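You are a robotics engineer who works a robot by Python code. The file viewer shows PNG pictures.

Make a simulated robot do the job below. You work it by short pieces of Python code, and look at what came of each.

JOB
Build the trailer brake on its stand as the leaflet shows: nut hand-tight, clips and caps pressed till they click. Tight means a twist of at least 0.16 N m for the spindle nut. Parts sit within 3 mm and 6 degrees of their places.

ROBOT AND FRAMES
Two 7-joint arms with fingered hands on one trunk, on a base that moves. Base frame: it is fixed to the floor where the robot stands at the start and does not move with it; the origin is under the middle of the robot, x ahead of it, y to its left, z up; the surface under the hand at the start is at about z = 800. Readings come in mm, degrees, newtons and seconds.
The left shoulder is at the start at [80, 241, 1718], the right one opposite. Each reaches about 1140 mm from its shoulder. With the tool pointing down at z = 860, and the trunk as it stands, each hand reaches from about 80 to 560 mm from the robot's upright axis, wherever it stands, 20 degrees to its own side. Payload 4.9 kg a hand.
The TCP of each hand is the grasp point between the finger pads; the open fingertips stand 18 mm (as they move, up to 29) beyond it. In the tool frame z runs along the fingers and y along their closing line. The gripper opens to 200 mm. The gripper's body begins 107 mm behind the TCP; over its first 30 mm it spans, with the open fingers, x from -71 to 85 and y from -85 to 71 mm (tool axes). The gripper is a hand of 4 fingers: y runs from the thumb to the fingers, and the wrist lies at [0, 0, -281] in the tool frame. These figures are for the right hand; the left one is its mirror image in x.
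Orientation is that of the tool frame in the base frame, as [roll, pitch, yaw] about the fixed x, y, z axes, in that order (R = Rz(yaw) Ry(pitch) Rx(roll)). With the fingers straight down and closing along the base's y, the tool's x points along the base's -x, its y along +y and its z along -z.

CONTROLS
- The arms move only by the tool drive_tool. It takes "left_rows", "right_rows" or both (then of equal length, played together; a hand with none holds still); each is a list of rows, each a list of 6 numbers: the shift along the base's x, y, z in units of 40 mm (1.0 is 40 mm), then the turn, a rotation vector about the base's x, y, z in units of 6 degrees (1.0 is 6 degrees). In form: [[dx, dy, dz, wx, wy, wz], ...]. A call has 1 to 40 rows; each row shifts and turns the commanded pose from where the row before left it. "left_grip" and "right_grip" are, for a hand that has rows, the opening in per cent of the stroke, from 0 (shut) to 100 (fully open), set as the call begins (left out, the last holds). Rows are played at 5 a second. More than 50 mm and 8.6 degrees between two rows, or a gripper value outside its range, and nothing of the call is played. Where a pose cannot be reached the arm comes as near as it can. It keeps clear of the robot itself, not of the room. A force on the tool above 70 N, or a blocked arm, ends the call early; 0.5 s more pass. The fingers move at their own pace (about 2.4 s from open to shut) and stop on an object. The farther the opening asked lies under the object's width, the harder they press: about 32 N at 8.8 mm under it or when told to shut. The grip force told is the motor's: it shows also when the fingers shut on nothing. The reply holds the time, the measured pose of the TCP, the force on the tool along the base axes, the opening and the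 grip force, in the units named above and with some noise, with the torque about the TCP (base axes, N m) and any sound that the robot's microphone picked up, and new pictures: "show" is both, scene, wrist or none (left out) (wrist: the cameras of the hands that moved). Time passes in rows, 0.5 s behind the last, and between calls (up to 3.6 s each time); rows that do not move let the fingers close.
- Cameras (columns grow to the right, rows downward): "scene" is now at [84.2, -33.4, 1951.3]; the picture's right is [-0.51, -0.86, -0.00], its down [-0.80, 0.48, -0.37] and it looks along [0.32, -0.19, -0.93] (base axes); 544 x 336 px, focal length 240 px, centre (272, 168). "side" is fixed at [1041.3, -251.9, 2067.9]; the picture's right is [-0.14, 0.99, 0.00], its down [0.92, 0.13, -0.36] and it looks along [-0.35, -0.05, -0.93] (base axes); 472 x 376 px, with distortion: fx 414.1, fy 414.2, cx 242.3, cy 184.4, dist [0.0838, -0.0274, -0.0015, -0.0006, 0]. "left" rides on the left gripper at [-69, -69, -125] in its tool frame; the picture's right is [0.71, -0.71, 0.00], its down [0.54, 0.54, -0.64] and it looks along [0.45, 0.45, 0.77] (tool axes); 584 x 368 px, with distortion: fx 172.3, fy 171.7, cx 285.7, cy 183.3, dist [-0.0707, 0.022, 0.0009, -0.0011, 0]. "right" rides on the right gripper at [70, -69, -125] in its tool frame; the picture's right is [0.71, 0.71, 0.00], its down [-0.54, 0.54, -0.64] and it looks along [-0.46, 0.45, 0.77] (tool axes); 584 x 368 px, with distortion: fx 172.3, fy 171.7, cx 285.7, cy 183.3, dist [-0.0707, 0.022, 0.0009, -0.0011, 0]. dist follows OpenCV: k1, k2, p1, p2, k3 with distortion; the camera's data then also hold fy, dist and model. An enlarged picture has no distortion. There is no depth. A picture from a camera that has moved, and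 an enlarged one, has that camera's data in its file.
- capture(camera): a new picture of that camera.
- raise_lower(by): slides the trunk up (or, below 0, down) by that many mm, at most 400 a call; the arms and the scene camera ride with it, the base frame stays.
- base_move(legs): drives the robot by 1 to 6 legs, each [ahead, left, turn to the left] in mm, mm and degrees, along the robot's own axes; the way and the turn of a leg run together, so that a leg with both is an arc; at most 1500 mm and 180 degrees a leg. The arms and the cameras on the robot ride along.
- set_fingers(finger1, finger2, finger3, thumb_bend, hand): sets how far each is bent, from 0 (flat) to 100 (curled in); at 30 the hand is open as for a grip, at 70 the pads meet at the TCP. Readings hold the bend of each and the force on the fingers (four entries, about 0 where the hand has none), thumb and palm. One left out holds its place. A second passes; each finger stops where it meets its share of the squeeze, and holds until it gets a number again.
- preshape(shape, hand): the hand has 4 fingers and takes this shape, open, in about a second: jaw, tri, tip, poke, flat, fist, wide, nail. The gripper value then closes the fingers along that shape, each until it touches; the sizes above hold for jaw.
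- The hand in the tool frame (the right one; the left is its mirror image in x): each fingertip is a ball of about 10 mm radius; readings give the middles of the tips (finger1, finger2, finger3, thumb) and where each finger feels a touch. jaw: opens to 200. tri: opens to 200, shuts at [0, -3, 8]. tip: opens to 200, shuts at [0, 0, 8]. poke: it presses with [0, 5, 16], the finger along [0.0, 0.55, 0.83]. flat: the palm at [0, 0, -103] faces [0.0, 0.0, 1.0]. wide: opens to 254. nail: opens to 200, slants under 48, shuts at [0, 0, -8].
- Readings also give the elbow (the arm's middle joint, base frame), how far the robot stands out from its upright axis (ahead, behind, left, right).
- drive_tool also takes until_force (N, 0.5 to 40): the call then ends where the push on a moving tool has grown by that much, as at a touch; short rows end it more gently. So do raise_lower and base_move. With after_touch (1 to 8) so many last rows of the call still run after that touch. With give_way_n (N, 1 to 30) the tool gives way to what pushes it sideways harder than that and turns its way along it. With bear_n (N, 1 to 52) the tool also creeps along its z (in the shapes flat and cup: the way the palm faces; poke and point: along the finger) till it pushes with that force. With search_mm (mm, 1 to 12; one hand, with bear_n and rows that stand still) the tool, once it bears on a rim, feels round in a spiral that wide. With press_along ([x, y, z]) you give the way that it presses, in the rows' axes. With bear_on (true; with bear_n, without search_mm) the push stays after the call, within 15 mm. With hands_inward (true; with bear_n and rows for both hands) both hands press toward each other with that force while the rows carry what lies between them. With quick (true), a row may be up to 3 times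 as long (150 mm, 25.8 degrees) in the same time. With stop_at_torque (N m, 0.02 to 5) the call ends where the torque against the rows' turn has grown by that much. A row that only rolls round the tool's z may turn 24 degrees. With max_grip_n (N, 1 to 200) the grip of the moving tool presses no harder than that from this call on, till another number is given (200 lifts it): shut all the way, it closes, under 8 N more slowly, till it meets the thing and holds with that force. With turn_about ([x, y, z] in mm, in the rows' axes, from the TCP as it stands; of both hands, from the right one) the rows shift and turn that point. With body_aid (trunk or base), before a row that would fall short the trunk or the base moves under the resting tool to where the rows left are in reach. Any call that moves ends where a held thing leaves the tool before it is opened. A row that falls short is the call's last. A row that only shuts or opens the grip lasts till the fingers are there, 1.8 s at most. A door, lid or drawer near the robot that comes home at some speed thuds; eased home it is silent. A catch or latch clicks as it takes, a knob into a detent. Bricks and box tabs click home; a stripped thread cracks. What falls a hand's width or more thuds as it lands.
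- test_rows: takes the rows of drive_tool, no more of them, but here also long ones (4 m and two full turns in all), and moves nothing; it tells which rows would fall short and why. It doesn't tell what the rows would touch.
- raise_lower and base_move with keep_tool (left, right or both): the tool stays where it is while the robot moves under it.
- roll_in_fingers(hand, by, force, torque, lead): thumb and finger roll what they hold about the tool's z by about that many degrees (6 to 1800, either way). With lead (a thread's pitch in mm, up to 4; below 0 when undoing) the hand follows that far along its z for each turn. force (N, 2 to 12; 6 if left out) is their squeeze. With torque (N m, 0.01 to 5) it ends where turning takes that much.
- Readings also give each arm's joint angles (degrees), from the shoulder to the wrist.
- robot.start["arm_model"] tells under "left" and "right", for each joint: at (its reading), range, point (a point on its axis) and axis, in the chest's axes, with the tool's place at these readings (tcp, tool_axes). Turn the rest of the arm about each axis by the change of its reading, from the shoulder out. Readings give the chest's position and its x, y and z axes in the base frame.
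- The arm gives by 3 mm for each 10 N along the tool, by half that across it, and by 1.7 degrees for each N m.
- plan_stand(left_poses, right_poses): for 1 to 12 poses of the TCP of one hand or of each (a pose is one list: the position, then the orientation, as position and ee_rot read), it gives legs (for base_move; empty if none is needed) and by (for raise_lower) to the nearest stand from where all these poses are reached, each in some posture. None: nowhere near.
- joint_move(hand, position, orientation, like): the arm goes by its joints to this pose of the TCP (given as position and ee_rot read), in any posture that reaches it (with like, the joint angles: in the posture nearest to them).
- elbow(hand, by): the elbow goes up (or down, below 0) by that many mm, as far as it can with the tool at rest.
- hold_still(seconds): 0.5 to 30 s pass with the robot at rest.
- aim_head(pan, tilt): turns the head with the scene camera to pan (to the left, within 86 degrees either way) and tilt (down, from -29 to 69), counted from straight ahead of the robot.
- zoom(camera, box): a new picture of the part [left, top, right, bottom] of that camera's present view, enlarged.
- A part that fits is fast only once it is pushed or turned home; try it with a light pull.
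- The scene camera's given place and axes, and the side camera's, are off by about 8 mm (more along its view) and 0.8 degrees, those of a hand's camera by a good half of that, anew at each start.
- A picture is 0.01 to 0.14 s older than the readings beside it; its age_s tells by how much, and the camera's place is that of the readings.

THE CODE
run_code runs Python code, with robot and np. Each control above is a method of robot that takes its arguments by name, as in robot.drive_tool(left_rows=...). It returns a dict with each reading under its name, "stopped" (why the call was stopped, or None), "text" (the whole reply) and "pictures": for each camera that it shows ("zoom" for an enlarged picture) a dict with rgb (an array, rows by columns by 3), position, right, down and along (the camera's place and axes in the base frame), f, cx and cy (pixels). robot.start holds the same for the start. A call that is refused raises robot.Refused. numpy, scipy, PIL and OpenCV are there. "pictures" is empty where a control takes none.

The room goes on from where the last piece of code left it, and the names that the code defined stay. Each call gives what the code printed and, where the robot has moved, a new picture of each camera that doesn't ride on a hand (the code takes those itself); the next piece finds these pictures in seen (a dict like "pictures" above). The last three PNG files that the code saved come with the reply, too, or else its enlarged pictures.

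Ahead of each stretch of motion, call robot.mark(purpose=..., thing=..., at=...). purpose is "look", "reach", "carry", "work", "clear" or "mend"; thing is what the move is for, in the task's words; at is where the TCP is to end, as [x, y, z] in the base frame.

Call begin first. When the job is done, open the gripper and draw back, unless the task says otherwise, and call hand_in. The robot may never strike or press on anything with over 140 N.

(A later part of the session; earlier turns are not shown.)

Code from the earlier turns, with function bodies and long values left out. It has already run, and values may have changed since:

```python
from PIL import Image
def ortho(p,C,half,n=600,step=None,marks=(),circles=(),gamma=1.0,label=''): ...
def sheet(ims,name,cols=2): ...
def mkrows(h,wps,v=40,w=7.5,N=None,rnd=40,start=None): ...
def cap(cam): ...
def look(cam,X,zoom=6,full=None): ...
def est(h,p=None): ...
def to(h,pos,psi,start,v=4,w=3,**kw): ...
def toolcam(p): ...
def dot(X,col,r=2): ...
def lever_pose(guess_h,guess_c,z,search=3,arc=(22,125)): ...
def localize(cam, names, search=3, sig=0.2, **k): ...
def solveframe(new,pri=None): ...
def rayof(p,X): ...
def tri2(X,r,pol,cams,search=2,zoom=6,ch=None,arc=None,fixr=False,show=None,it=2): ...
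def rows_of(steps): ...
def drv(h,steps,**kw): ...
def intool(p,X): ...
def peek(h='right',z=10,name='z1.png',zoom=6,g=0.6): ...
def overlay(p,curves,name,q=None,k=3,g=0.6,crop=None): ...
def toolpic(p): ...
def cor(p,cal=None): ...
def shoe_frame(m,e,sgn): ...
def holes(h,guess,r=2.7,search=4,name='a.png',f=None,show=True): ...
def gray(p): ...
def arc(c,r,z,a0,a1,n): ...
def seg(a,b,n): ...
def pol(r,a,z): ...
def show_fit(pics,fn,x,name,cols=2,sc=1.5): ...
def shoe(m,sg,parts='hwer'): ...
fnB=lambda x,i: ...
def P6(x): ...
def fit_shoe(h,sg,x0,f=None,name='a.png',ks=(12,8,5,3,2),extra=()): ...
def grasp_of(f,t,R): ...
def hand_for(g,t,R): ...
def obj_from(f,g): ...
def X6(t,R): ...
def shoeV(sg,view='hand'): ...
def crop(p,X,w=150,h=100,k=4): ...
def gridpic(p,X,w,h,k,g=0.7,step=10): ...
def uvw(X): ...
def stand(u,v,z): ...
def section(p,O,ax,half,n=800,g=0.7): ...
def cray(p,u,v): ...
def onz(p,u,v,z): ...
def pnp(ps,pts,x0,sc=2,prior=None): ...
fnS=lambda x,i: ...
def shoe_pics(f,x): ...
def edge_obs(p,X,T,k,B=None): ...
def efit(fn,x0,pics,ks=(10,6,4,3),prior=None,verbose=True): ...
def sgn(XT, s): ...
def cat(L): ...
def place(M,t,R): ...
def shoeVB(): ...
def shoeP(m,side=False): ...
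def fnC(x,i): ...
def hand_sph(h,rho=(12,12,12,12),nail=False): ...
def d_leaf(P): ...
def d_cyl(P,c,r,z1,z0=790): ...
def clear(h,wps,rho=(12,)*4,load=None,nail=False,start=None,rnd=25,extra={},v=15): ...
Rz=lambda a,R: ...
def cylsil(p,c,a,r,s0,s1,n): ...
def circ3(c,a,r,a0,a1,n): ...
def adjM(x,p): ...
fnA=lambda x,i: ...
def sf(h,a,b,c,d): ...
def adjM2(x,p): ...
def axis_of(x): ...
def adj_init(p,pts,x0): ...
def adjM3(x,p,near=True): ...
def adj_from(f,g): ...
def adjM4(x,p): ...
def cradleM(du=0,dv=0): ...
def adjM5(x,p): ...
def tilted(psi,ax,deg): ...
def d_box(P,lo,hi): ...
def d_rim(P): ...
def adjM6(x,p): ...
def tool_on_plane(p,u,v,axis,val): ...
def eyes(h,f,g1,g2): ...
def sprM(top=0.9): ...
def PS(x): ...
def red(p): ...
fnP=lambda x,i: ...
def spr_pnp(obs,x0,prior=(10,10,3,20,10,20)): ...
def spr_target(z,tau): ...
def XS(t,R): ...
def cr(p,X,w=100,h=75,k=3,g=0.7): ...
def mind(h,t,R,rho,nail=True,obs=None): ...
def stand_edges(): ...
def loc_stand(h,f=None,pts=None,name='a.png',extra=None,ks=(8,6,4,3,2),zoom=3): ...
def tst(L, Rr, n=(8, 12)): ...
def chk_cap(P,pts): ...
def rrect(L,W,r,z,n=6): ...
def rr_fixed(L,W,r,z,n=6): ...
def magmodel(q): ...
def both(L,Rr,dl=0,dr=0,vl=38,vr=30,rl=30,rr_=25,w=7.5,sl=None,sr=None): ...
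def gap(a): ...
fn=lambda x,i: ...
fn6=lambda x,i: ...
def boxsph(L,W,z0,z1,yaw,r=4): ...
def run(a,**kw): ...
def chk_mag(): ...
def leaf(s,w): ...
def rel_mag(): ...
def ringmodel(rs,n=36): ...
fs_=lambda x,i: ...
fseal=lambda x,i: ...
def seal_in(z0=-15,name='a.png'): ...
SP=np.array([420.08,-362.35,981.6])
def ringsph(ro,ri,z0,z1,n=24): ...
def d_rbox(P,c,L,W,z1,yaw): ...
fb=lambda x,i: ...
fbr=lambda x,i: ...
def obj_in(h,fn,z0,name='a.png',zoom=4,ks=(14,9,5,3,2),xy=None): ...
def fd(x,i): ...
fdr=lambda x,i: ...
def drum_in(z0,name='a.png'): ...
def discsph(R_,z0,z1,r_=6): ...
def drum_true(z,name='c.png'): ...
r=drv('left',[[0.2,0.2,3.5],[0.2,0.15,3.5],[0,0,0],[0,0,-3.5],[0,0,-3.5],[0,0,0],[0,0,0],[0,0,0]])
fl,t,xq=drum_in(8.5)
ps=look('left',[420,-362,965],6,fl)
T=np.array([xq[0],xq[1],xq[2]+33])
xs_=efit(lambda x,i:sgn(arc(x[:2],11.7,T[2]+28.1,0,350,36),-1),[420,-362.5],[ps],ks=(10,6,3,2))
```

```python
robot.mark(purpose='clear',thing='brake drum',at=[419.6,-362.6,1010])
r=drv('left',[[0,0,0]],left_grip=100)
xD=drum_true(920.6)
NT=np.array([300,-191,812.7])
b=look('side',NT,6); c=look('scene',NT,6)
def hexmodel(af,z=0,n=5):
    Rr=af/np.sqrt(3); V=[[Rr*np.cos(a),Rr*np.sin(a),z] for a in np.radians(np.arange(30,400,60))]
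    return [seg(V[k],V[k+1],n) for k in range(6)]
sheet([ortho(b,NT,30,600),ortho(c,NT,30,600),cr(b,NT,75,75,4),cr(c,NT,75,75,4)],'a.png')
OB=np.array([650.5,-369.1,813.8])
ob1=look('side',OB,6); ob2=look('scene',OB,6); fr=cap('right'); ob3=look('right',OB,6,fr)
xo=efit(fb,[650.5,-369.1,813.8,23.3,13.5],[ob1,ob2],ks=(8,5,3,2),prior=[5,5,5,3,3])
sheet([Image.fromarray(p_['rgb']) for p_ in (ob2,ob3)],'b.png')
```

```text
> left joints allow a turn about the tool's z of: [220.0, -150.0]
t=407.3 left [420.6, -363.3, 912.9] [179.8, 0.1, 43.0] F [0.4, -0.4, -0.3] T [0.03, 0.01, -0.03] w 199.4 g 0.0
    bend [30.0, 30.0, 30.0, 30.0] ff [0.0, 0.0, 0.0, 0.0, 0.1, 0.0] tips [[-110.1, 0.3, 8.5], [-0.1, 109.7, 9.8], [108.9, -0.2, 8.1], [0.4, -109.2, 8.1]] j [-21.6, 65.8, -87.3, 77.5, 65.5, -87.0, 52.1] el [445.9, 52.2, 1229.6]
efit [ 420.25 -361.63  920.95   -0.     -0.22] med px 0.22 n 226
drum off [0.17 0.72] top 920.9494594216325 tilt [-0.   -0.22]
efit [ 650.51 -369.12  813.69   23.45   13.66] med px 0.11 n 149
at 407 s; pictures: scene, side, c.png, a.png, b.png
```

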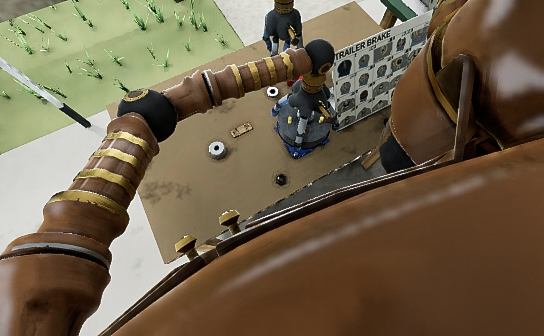

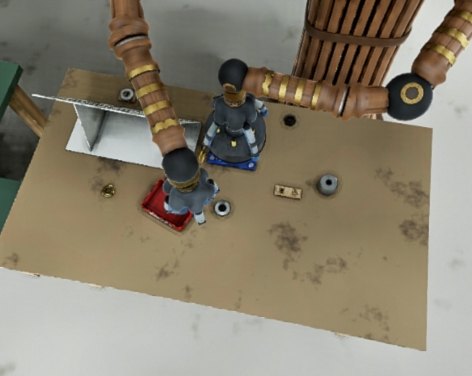

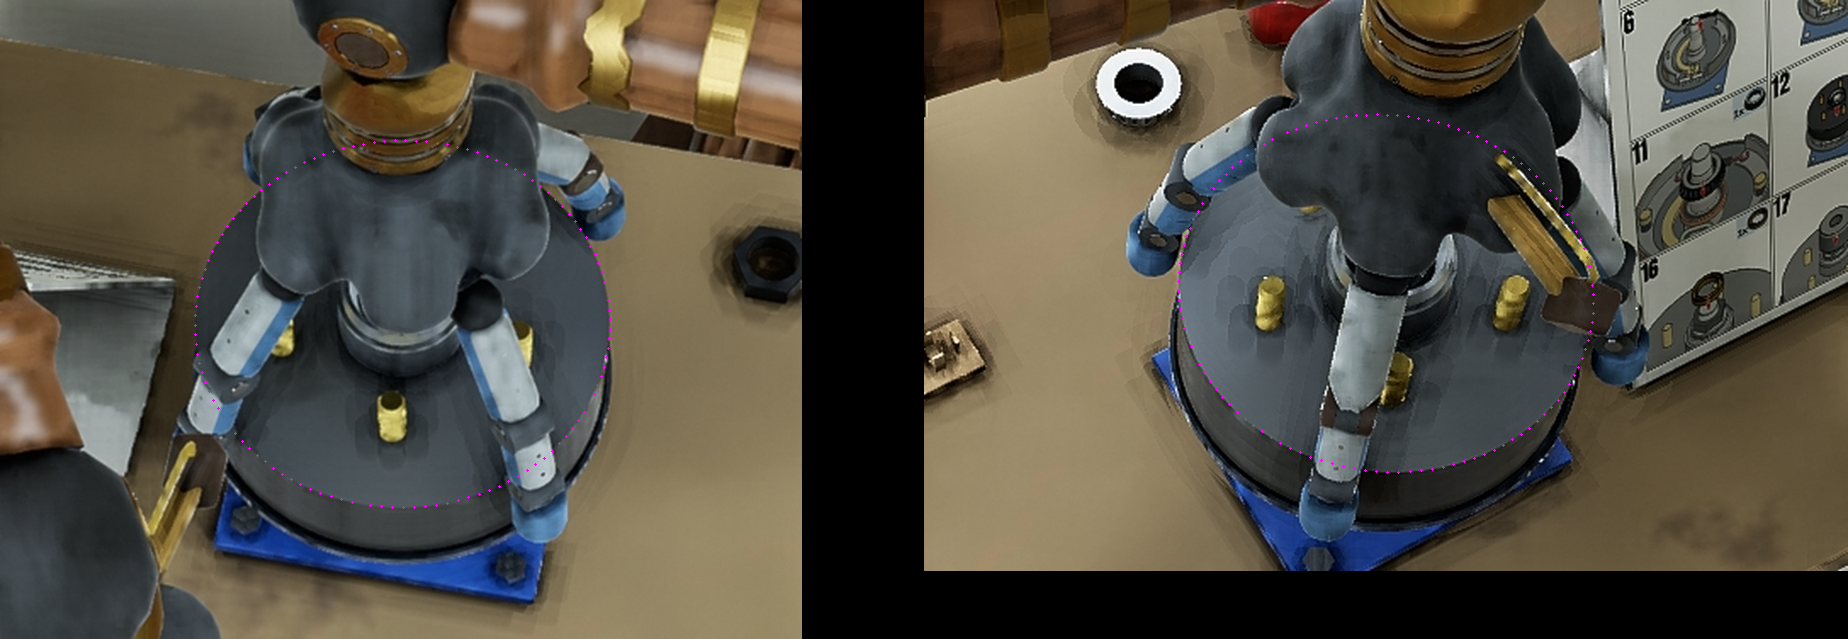

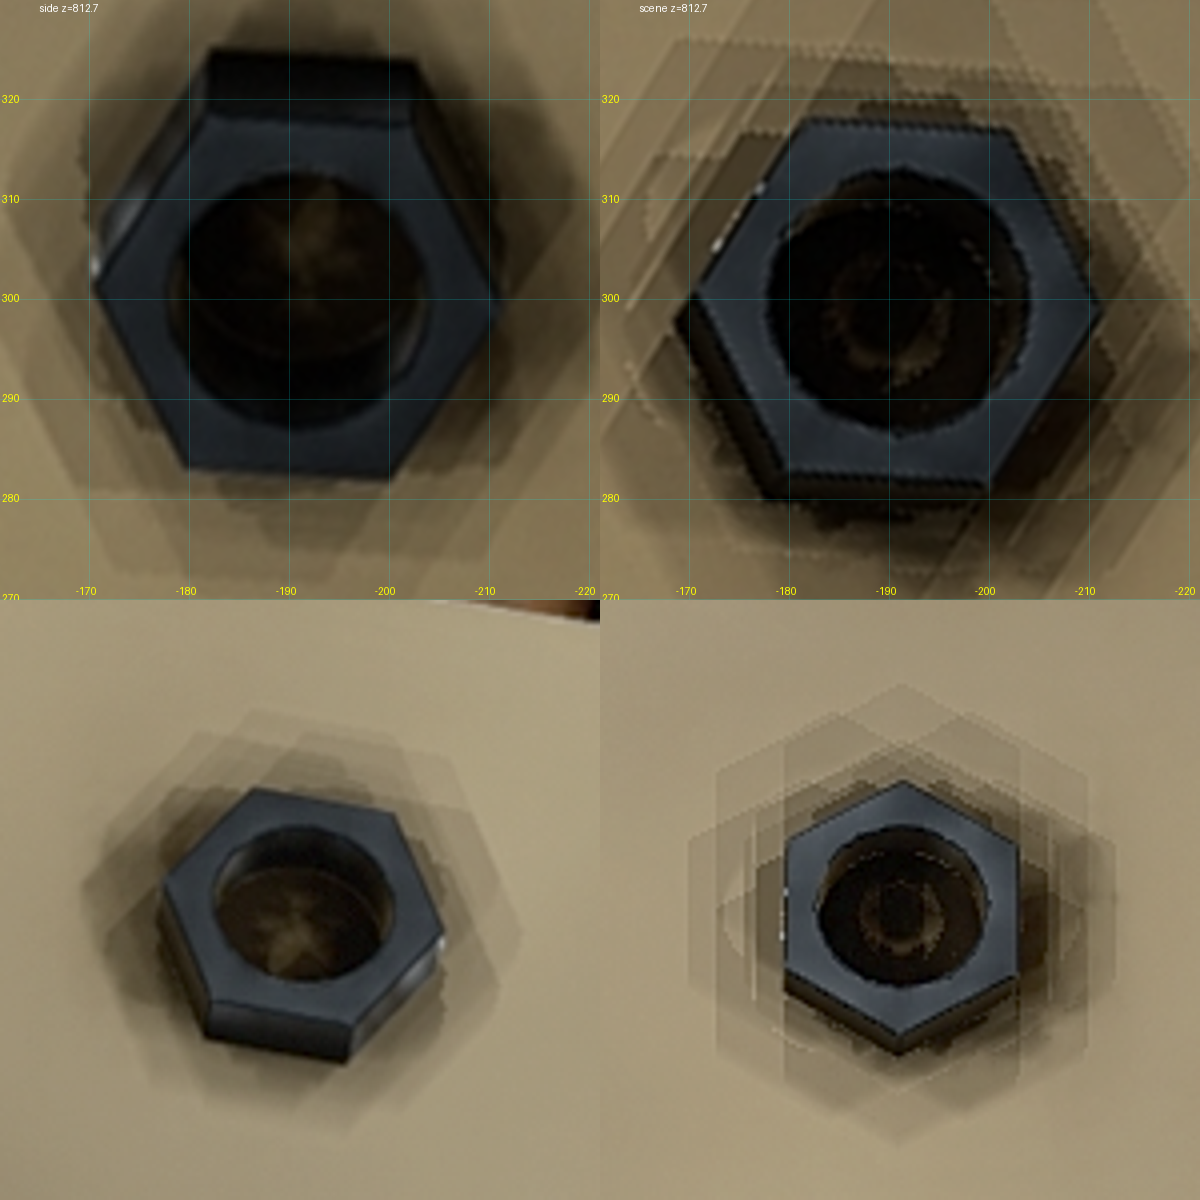

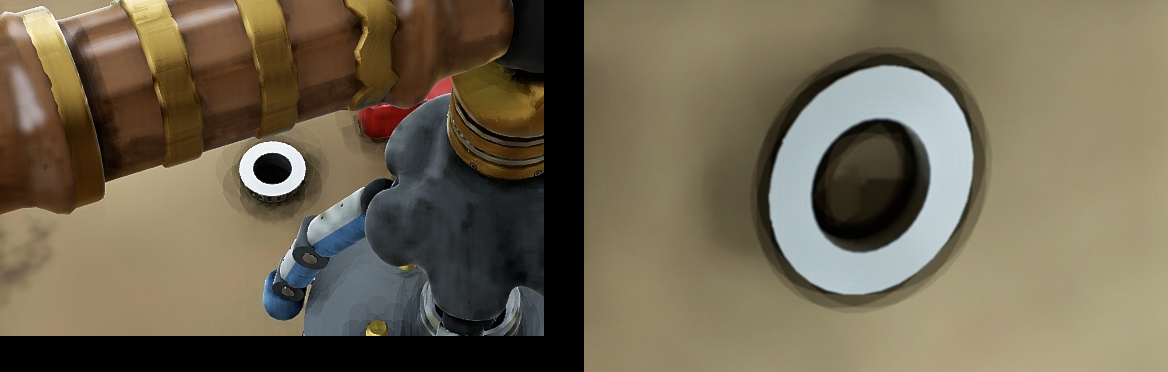

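```python
OB=xo[:3].copy(); OBR=[(xo[3],-1),(xo[4],1)]
tl,_=est('left')
r=run(dict(left_rows=mkrows('left',[([tl[0],tl[1],1012],43)],v=28,start=est('left'))))
robot.mark(purpose='reach',thing='outer bearing (right hand); left hand goes to wait over the spindle nut',at=[650.5,-369.1,819.5])
L=[([395,-325,1020],43),([310,-200,985],42),([300,-191,940],42),([300,-191,850],42)]
Rw=[([660,-385,905],128),([OB[0],OB[1],875],132),([OB[0],OB[1],836],132)]
DRO={'drum':lambda P:np.minimum(d_cyl(P,SP[:2],99.5,921,800),d_cyl(P,SP[:2],63,950,800))}
clear('left',L,rho=(80,)*4,extra=DRO); clear('right',Rw,rho=(40,)*4,extra={**DRO,'box':lambda P:d_cyl(P,np.array([668,-545.]),100,843,800)})
a=both(L,Rw,vl=26,vr=22,dr=3); gap(a)
r=run(a,left_grip=26,right_grip=30)
fob=lambda x,i:place(ringmodel(OBR),*P6(list(x)+[0]))
f,t,xq=obj_in('right',fob,-22)
```

```text
> left joints allow a turn about the tool's z of: [230.0, -130.0]
t=408.8 left [418.2, -363.0, 1000.7] [-179.7, -0.2, 43.1] F [-0.8, -0.7, 0.6] T [0.03, -0.02, 0.0] w 199.6 g 0.1
    bend [30.0, 30.0, 30.0, 30.0] ff [0.0, 0.1, 0.0, 0.0, 0.0, 0.0] tips [[-109.0, -0.3, 9.1], [-0.3, 108.7, 9.0], [108.9, -0.2, 8.1], [0.4, -109.2, 8.1]] j [-21.2, 70.8, -83.1, 82.1, 70.0, -94.2, 54.6] el [461.2, 47.9, 1270.4]
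('hand', 'leaf') 58.0 tcp [ 418. -363. 1001.] pt [  0.  89. -50.]
('hand', 'spindle') 9.4 tcp [ 365. -281. 1008.] pt [ 0. 80.  8.]
('hand', 'shoes') 19.5 tcp [ 300. -191.  850.] pt [  0.  89. -50.]
('hand', 'pins') 56.8 tcp [ 300. -191.  850.] pt [  0.  89. -50.]
('hand', 'drum') 9.0 tcp [ 300. -191.  863.] pt [  0.  89. -50.]
('hand', 'leaf') 97.9 tcp [ 691. -440.  947.] pt [  74.  -73. -135.]
('hand', 'spindle') 93.7 tcp [ 651. -369.  839.] pt [  74.  -73. -135.]
('hand', 'shoes') 68.5 tcp [ 651. -369.  836.] pt [  74.  -73. -135.]
('hand', 'pins') 86.7 tcp [ 651. -369.  836.] pt [  74.  -73. -135.]
('hand', 'drum') 36.9 tcp [ 651. -369.  836.] pt [  74.  -73. -135.]
('hand', 'box') 27.2 tcp [ 651. -369.  836.] pt [-58.   0. -24.]
rows 16 12
gap [287, 298, 316, 332, 343, 348, 354, 362, 373, 384, 390, 393, 393, 393, 393, 393]
  > left joints allow a turn about the tool's z of: [260.0, -140.0]
  > right joints allow a turn about the tool's z of: [210.0, -170.0]
t=412.4 left [301.3, -190.4, 849.0] [-180.0, -0.1, 42.1] F [0.8, 0.1, 0.2] T [0.01, 0.03, 0.0] w 52.1 g 0.1
    bend [60.0, 60.0, 60.0, 60.0] ff [0.1, 0.1, 0.1, 0.1, 0.0, 0.0] tips [[-34.6, 0.2, 7.4], [0.2, 34.5, 7.5], [35.3, 0.0, 8.0], [0.0, -36.1, 8.5]] j [-0.7, 56.7, -104.7, 110.6, 53.7, -89.8, 67.9] el [445.5, 196.4, 1157.0]
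t=412.4 right [652.4, -369.5, 835.6] [179.8, -0.1, 132.2] F [0.5, 0.6, -0.7] T [0.0, 0.0, 0.02] w 59.7 g 0.0
    bend [58.0, 58.0, 58.0, 58.0] ff [0.0, 0.0, 0.0, 0.1, 0.1, 0.1] tips [[39.2, 0.1, 7.9], [-0.4, 38.7, 8.2], [-39.5, 0.0, 7.9], [-0.6, -39.2, 8.1]] j [55.3, 81.4, -119.8, 92.7, 78.5, -60.9, 0.7] el [357.5, -582.0, 1325.4]
efit [ 650.77 -368.27  813.8    -0.03    0.3 ] med px 0.08 n 77
right [ 652.33 -367.96  835.94] off [ -1.56  -0.3  -22.14] tilt [-0.03  0.3 ]
at 412 s; pictures: scene, side, a.png
```

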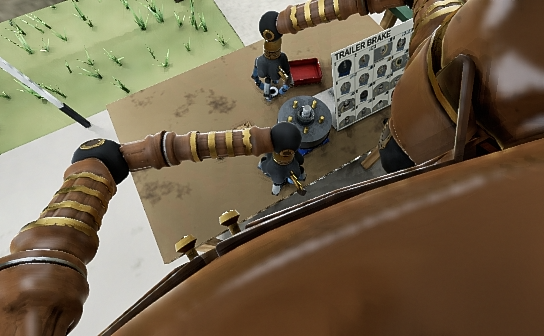

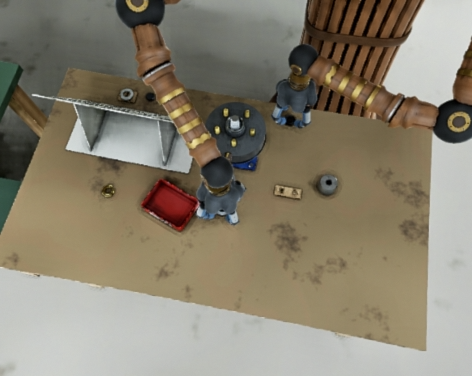

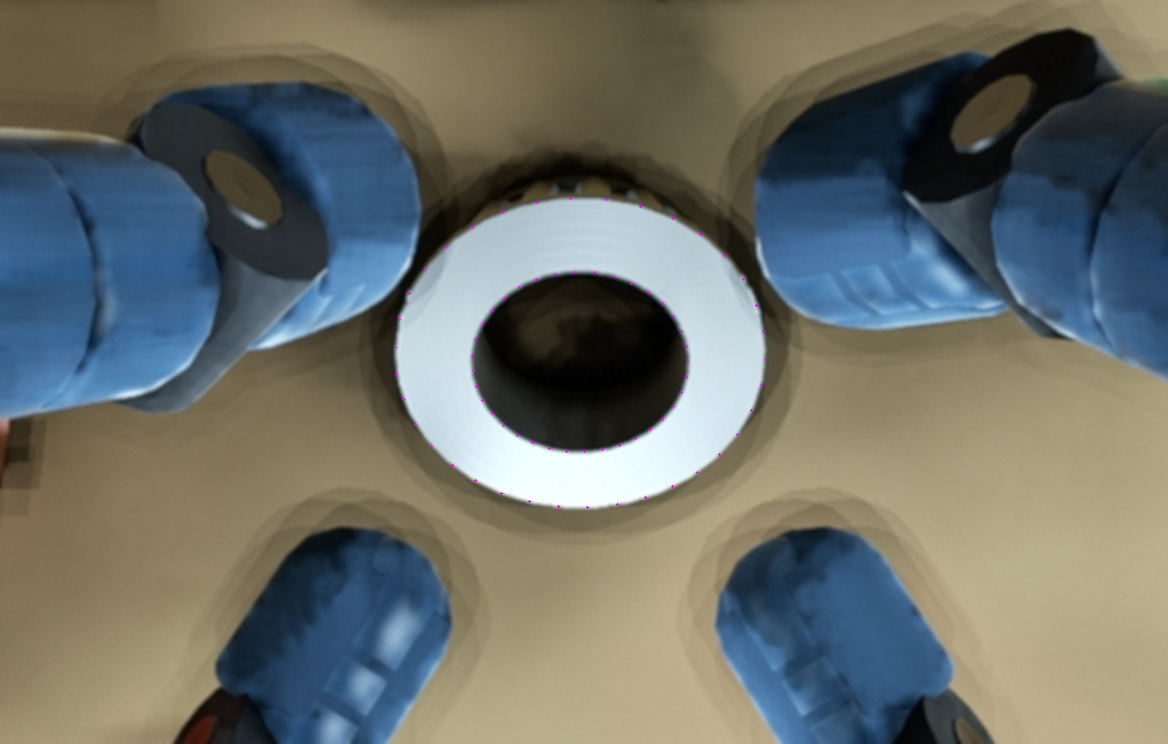

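```python
r=drv('right',[[-0.8,-0.2,-4],[-0.6,-0.1,-5.5],[0,0,-3.5],[0,0,-1.5]])
r=drv('right',[[0,0,-1],[0,0,-0.5],[0,0,0],[0,0,0],[0,0,0]],bear_n=2.5)
print(r['right_mean force'])
r=drv('right',[[0,0,0]]*4,right_grip=0,max_grip_n=7,bear_n=2.5)
f,t,xq=obj_in('right',fob,-6)
b=look('side',[420,-362,955],6); c=look('scene',[420,-362,955],6); T=np.array([SP[0],SP[1],953.8])
sheet([ortho(p_,T,36,700,circles=[(T,23.4),(T,13),(SP,11.7)]) for p_ in (b,c)],'b.png'); bH,cH=b,c
```

```text
> right joints allow a turn about the tool's z of: [210.0, -170.0]
t=413.6 right [649.7, -369.5, 823.5] [179.9, -0.1, 132.2] F [0.3, -1.2, 0.4] T [0.02, -0.03, -0.02] w 59.7 g 0.0
    bend [58.0, 58.0, 58.0, 58.0] ff [0.1, 0.0, 0.0, 0.0, 0.1, 0.1] tips [[39.2, 0.1, 7.9], [-0.4, 38.7, 8.2], [-39.5, 0.0, 7.9], [-0.6, -39.2, 8.1]] j [55.2, 80.2, -120.3, 92.0, 77.5, -60.4, 0.7] el [359.2, -580.1, 1315.2]
  > right joints allow a turn about the tool's z of: [210.0, -170.0]
t=414.7 right [650.8, -368.8, 819.5] [179.8, 0.0, 132.2] F [0.7, -0.2, 3.7] T [-0.06, -0.05, 0.01] w 59.9 g 0.1
    bend [58.0, 58.0, 58.0, 58.0] ff [0.0, 0.4, 1.6, 0.0, 0.7, 0.0] tips [[39.2, 0.1, 7.9], [-0.4, 38.7, 8.2], [-39.5, 0.0, 7.9], [-0.6, -39.2, 8.1]] j [55.1, 79.9, -120.4, 91.7, 77.1, -60.2, 0.7] el [359.3, -578.6, 1311.5]
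right_touch: [-, [1.0, 38.5, 20.1], [-37.7, -1.8, 19.9], [1.1, -41.6, 19.1]]
[0.55, -0.24, 2.31]
  > right joints allow a turn about the tool's z of: [210.0, -170.0]
t=416.0 right [650.7, -368.9, 819.5] [179.8, 0.1, 131.9] F [0.6, -1.1, 3.1] T [-0.04, -0.09, 0.0] w 41.1 g 6.9
    bend [62.0, 62.0, 61.0, 62.0] ff [3.2, 5.0, 6.0, 0.0, 4.1, 0.1] tips [[28.6, 0.5, 8.4], [0.3, 31.4, 7.9], [-32.0, -0.2, 8.1], [-0.2, -29.1, 8.6]] j [55.2, 79.9, -120.4, 91.7, 77.1, -60.2, 0.7] el [359.3, -578.6, 1311.5]
right_touch: [[21.8, -1.1, 6.1], [-0.6, 24.8, 10.5], [-26.2, 0.2, 11.3], [-1.0, -22.0, 5.2]]
efit [ 650.13 -368.81  814.22   -0.08    0.27] med px 0.10 n 72
right [ 649.23 -368.2   820.16] off [ 0.9  -0.61 -5.94] tilt [-0.08  0.27]
at 416 s; pictures: scene, side, a.png, b.png
```

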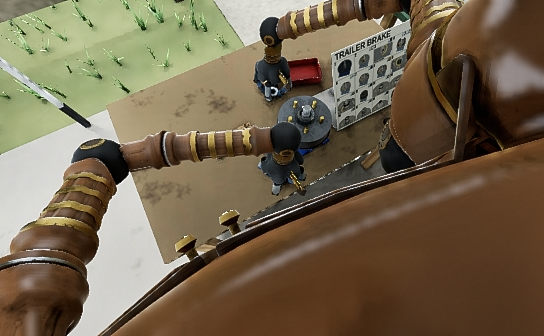

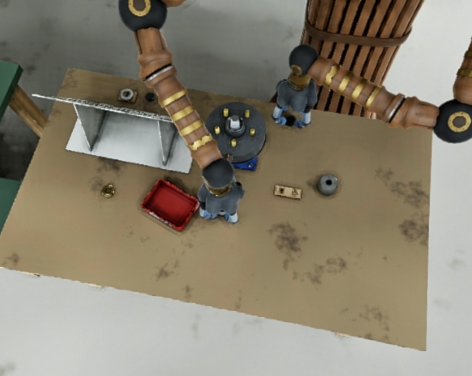

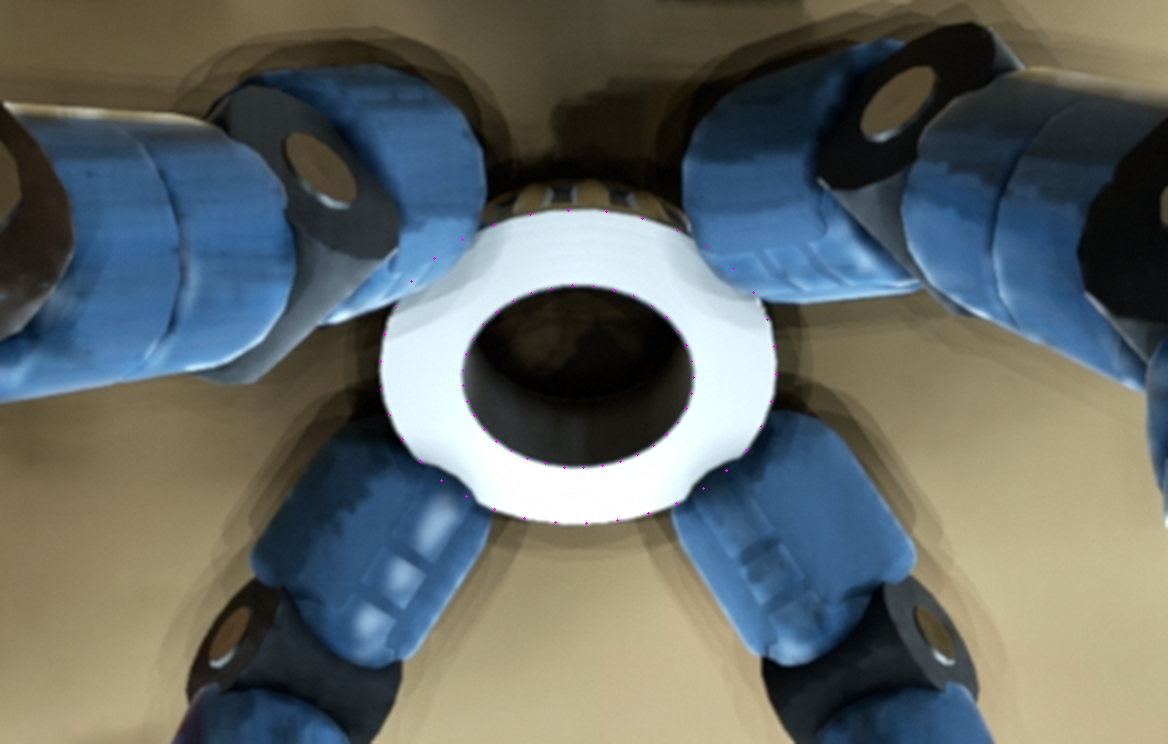

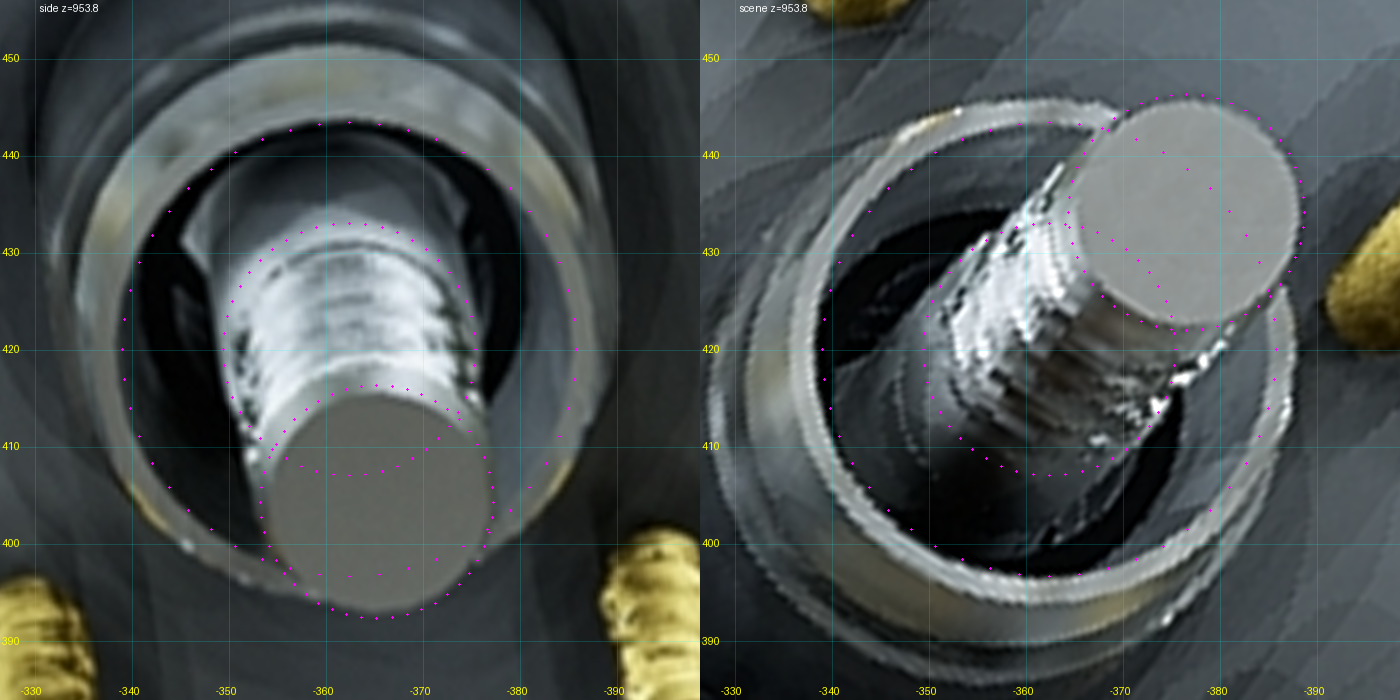

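```python
robot.mark(purpose='carry',thing='outer bearing',at=[420.1,-362.4,969])
r=drv('right',[[0,0,2],[0,0,3],[0,0,4],[0,0,4]])
f,t,xq=obj_in('right',fob,-6)
```

```text
> right joints allow a turn about the tool's z of: [210.0, -170.0]
t=417.2 right [649.8, -369.5, 832.0] [179.8, 0.0, 131.9] F [-0.6, 1.0, -1.0] T [-0.01, -0.01, 0.03] w 39.3 g 7.0
    bend [62.0, 62.0, 62.0, 62.0] ff [5.5, 7.0, 6.5, 0.0, 7.5, 0.1] tips [[28.6, 0.5, 8.4], [0.7, 29.9, 7.9], [-30.7, -0.1, 7.7], [0.4, -28.9, 7.9]] j [55.6, 80.7, -119.6, 92.8, 77.7, -61.1, 0.8] el [357.9, -580.8, 1317.6]
right_touch: [[22.1, 0.3, 6.1], [1.3, 23.8, 6.0], [-24.0, 1.3, 6.5], [0.1, -21.7, 6.3]]
efit [ 651.55 -368.08  827.1     0.36    0.5 ] med px 0.16 n 68
right [ 650.72 -367.89  832.7 ] off [ 0.83 -0.19 -5.61] tilt [0.36 0.5 ]
at 417 s; pictures: scene, side, a.png
```

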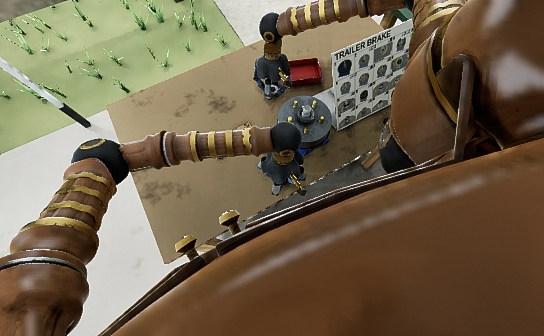

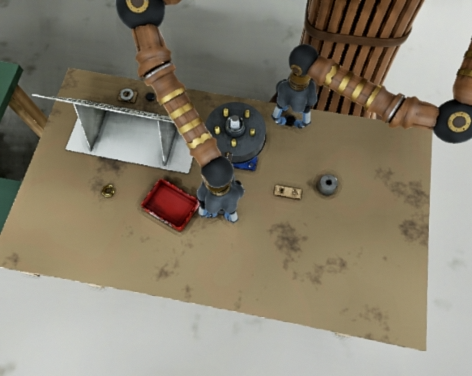

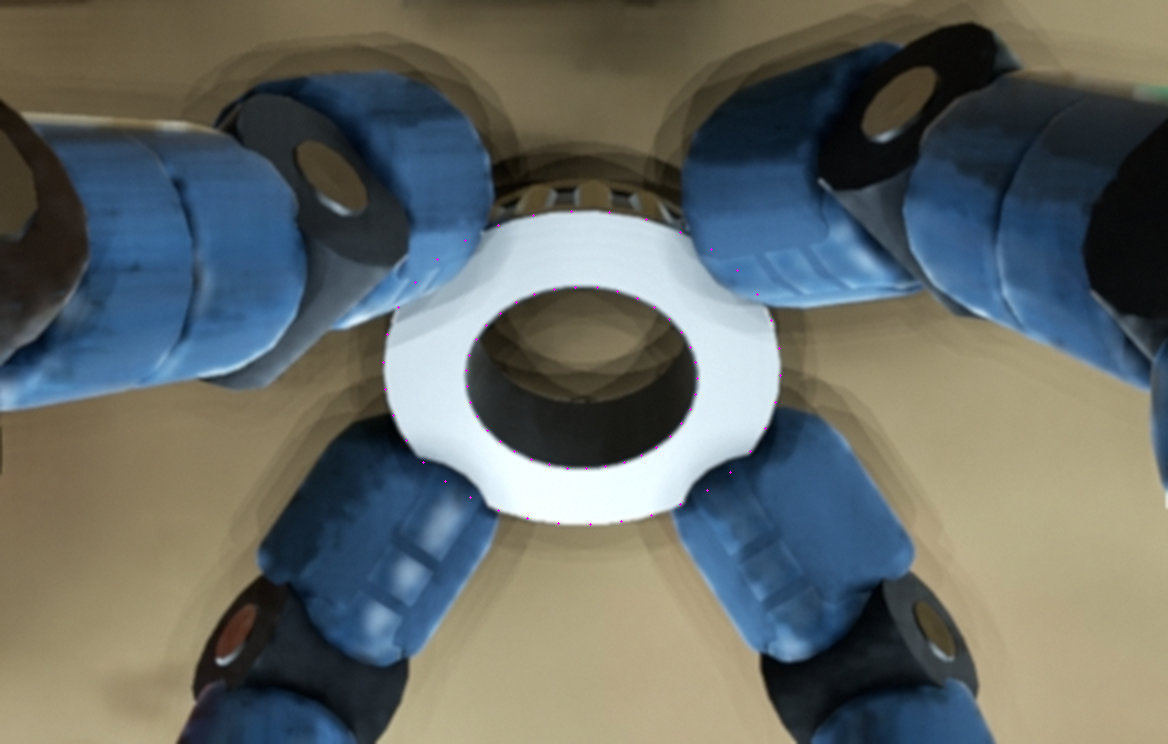

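```python
WP=[([650,-368,900],132),([560,-365,1015],132),([440,-362,1028],132),([419.3,-362.2,1022],132),([419.3,-362.2,1005],132)]
clear('right',WP,rho=(30,)*4,load=ringsph(23.4,13.6,5.6,18.6),extra=DRO,rnd=15,v=6)
r=run(dict(right_rows=mkrows('right',WP,v=30,rnd=15,start=est('right'))))
def over_sp(h,fn,z0,rings,name='c.png',zoom=4):
    f,t,xq=obj_in(h,fn,z0,zoom=zoom)
    b=look('side',[SP[0],SP[1],xq[2]],6); c=look('scene',[SP[0],SP[1],xq[2]],6)
    g=lambda x,i:place(ringmodel(rings),np.array(x[:3]),P6(list(xq)+[0])[1])
    x=efit(g,xq[:3],[b,c],ks=(10,6,4,2),prior=[3,3,1.5])
    print('off from axis',x[:2]-SP[:2],'top',x[2])
    T=np.array([SP[0],SP[1],x[2]])
    sheet([ortho(p_,T,32,640,circles=[(T,q[0]) for q in rings]) for p_ in (b,c)],name)
    return f,t,xq,x
f,t,xq,x=over_sp('right',fob,-5.6,OBR)
```

```text
('hand', 'leaf') 71.9 tcp [ 463. -363. 1026.] pt [-69.   0. -50.]
('hand', 'spindle') 11.5 tcp [ 419. -362. 1005.] pt [-30.   0.   8.]
('hand', 'shoes') 65.1 tcp [ 650. -369.  832.] pt [  74.  -73. -135.]
('hand', 'pins') 83.4 tcp [ 650. -369.  832.] pt [  74.  -73. -135.]
('hand', 'drum') 33.2 tcp [ 650. -369.  832.] pt [  74.  -73. -135.]
('load', 'leaf') 110.4 tcp [ 480. -363. 1024.] pt [-13. -13.  14.]
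('load', 'spindle') 5.9 tcp [ 419. -362. 1005.] pt [-16.   9.  14.]
('load', 'shoes') 90.9 tcp [ 596. -366.  969.] pt [16. -9. 14.]
('load', 'pins') 96.7 tcp [ 419. -362. 1005.] pt [-13. -13.  14.]
('load', 'drum') 36.4 tcp [ 419. -362. 1005.] pt [18.  0. 14.]
  > right joints allow a turn about the tool's z of: [160.0, -190.0]
t=420.7 right [420.6, -364.7, 1003.1] [-179.9, 0.1, 132.0] F [-0.4, -0.1, 0.4] T [0.02, 0.0, 0.03] w 39.3 g 7.2
    bend [63.0, 62.0, 62.0, 62.0] ff [4.8, 6.8, 7.1, 0.0, 7.4, 0.0] tips [[28.6, 0.5, 8.4], [-0.2, 29.6, 7.8], [-30.7, -0.1, 7.7], [0.4, -28.9, 7.9]] j [79.3, 97.6, -115.7, 139.0, 75.0, -67.8, 18.9] el [201.1, -670.5, 1452.8]
right_touch: [[21.7, -0.2, 5.9], [0.3, 23.5, 5.8], [-24.3, 1.3, 6.0], [-1.5, -21.9, 5.7]]
efit [ 419.01 -362.56 1001.04    0.38    0.84] med px 0.21 n 67
right [ 418.66 -362.19 1005.78] off [ 0.35 -0.38 -4.73] tilt [0.38 0.84]
efit [ 420.46 -364.16  998.24] med px 0.55 n 95
off from axis [ 0.38 -1.81] top 998.2415958448638
at 421 s; pictures: scene, side, a.png, c.png
```

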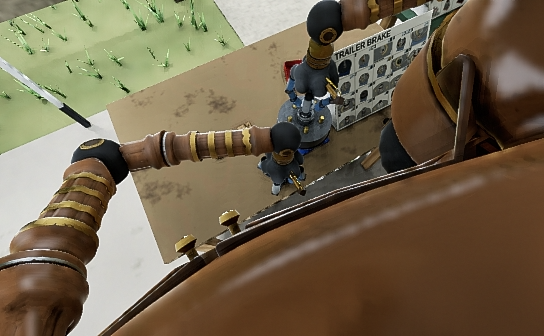

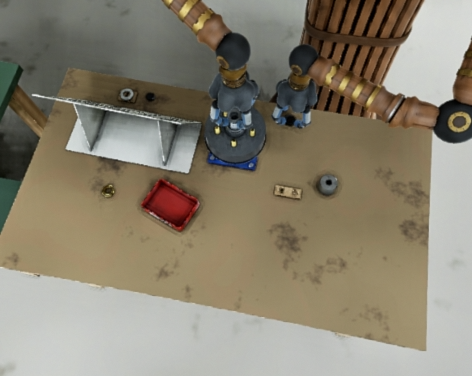

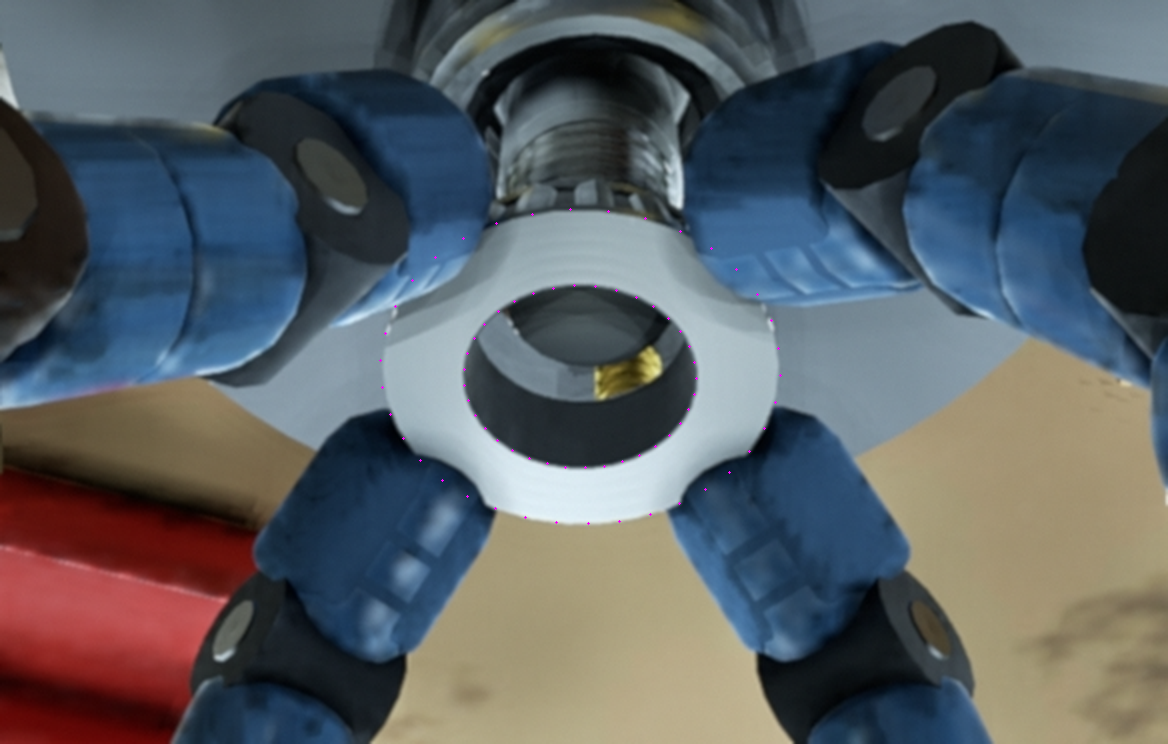

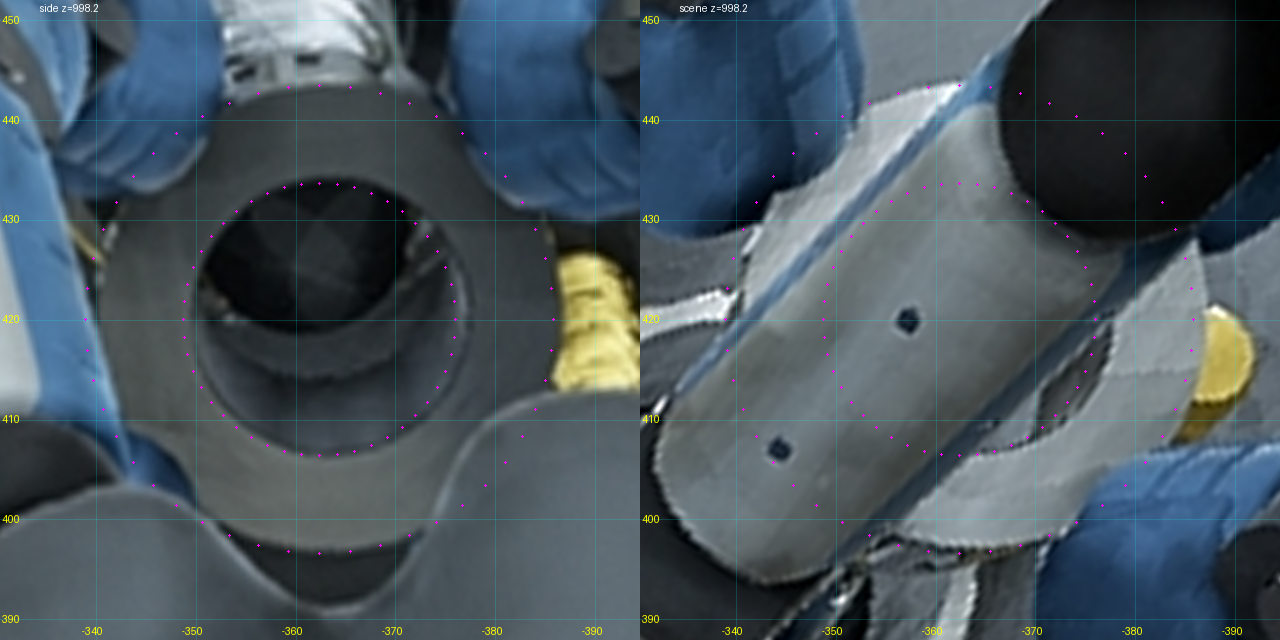

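```python
r=drv('right',[[-0.2,0.8,-0.7],[-0.1,0.5,-1.3]]+[[0,0,-2.5]]*3+[[0,0,-4]]*5+[[0,0,-2]]*5,until_force=6)
f,t,xq,x=over_sp('right',fob,-5.6,OBR)
```

```text
STOPPED: stopped in row 15 (right hand): the force on the tool changed by as much as was asked; the commanded pose now lies on the row's line, as far along as the tool got
  > right joints allow a turn about the tool's z of: [170.0, -200.0]
  > stopped in row 15 (right hand): the force on the tool changed by as much as was asked; the commanded pose now lies on the row's line, as far along as the tool got
t=424.1 right [418.3, -363.0, 970.1] [-179.9, 0.1, 132.0] F [1.8, 0.0, 1.3] T [0.05, -0.07, -0.01] w 39.8 g 7.1
    bend [63.0, 62.0, 62.0, 62.0] ff [5.1, 8.8, 7.2, 0.1, 7.2, 0.0] tips [[28.6, 0.5, 8.4], [-0.2, 29.6, 7.8], [-30.7, -0.1, 7.7], [0.4, -28.9, 7.9]] j [78.2, 94.7, -119.8, 137.3, 70.2, -66.8, 20.0] el [207.9, -671.6, 1429.2]
right_touch: [[20.7, -0.9, 6.8], [0.1, 22.9, 9.0], [-24.0, 1.0, 5.9], [-0.1, -22.3, 6.3]]
efit [ 420.13 -360.38  966.01   -0.08    0.48] med px 0.40 n 52
right [ 419.37 -360.03  971.1 ] off [ 0.76 -0.35 -5.09] tilt [-0.08  0.48]
efit [ 419.81 -362.05  965.26] med px 0.45 n 93
off from axis [-0.27  0.3 ] top 965.2632779327934
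at 424 s; pictures: scene, side, a.png, c.png
```

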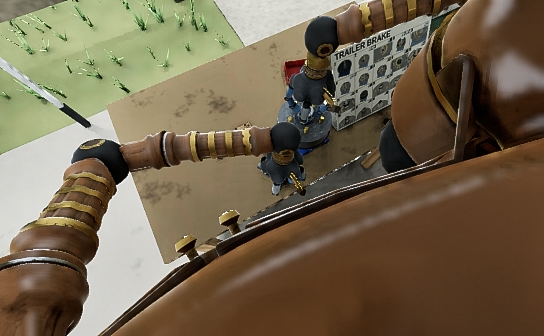

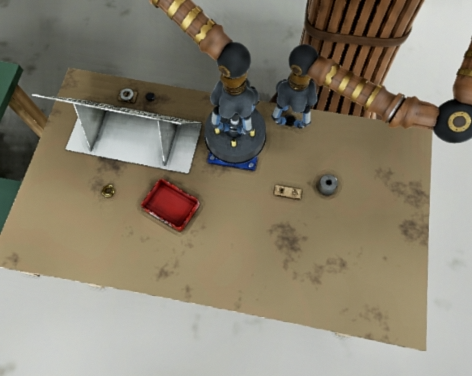

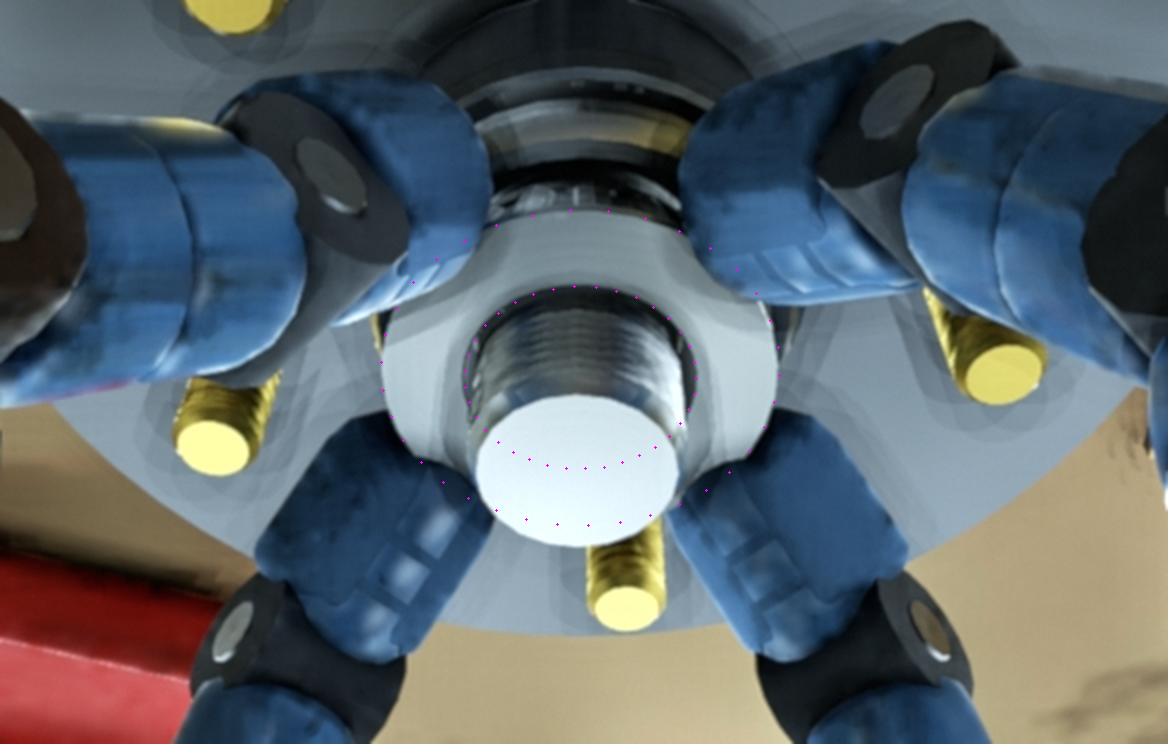

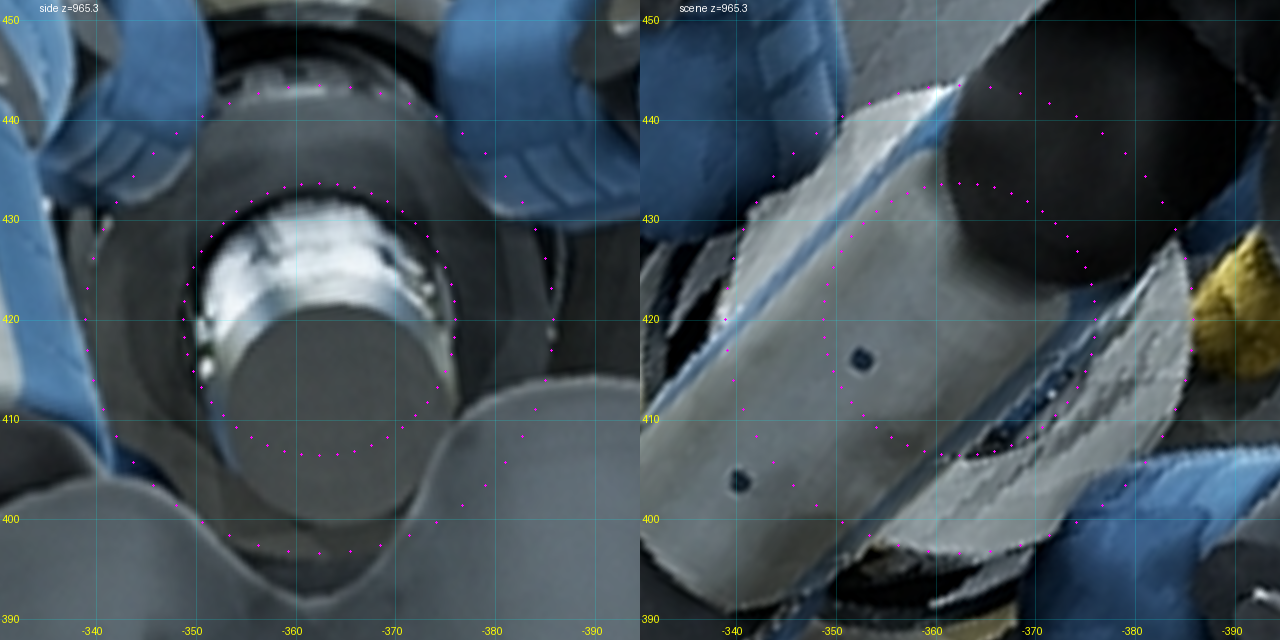

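```python
robot.mark(purpose='clear',thing='outer bearing',at=[419.4,-361.5,970])
r=drv('right',[[0,0,0]],right_grip=28,max_grip_n=200)
f,t,xq,x=over_sp('right',fob,-15,OBR)
```

```text
> right joints allow a turn about the tool's z of: [170.0, -200.0]
t=425.3 right [418.2, -361.5, 971.0] [-179.8, 0.1, 132.0] F [0.0, 0.1, 0.4] T [0.0, 0.0, 0.02] w 54.3 g 0.1
    bend [59.0, 59.0, 59.0, 59.0] ff [0.0, 0.1, 0.1, 0.0, 0.1, 0.0] tips [[37.0, 0.2, 7.7], [-0.2, 37.6, 8.4], [-37.6, 0.4, 7.5], [-0.6, -36.5, 8.6]] j [78.1, 94.7, -119.8, 137.3, 70.3, -66.9, 20.0] el [206.1, -671.8, 1426.1]
efit [ 419.59 -361.54  957.63    0.9     0.89] med px 0.34 n 62
right [ 417.54 -361.    972.15] off [  2.05  -0.54 -14.52] tilt [0.9  0.89]
efit [ 420.58 -362.34  955.26] med px 0.39 n 91
off from axis [0.5  0.01] top 955.2642820318787
at 425 s; pictures: scene, side, a.png, c.png
```

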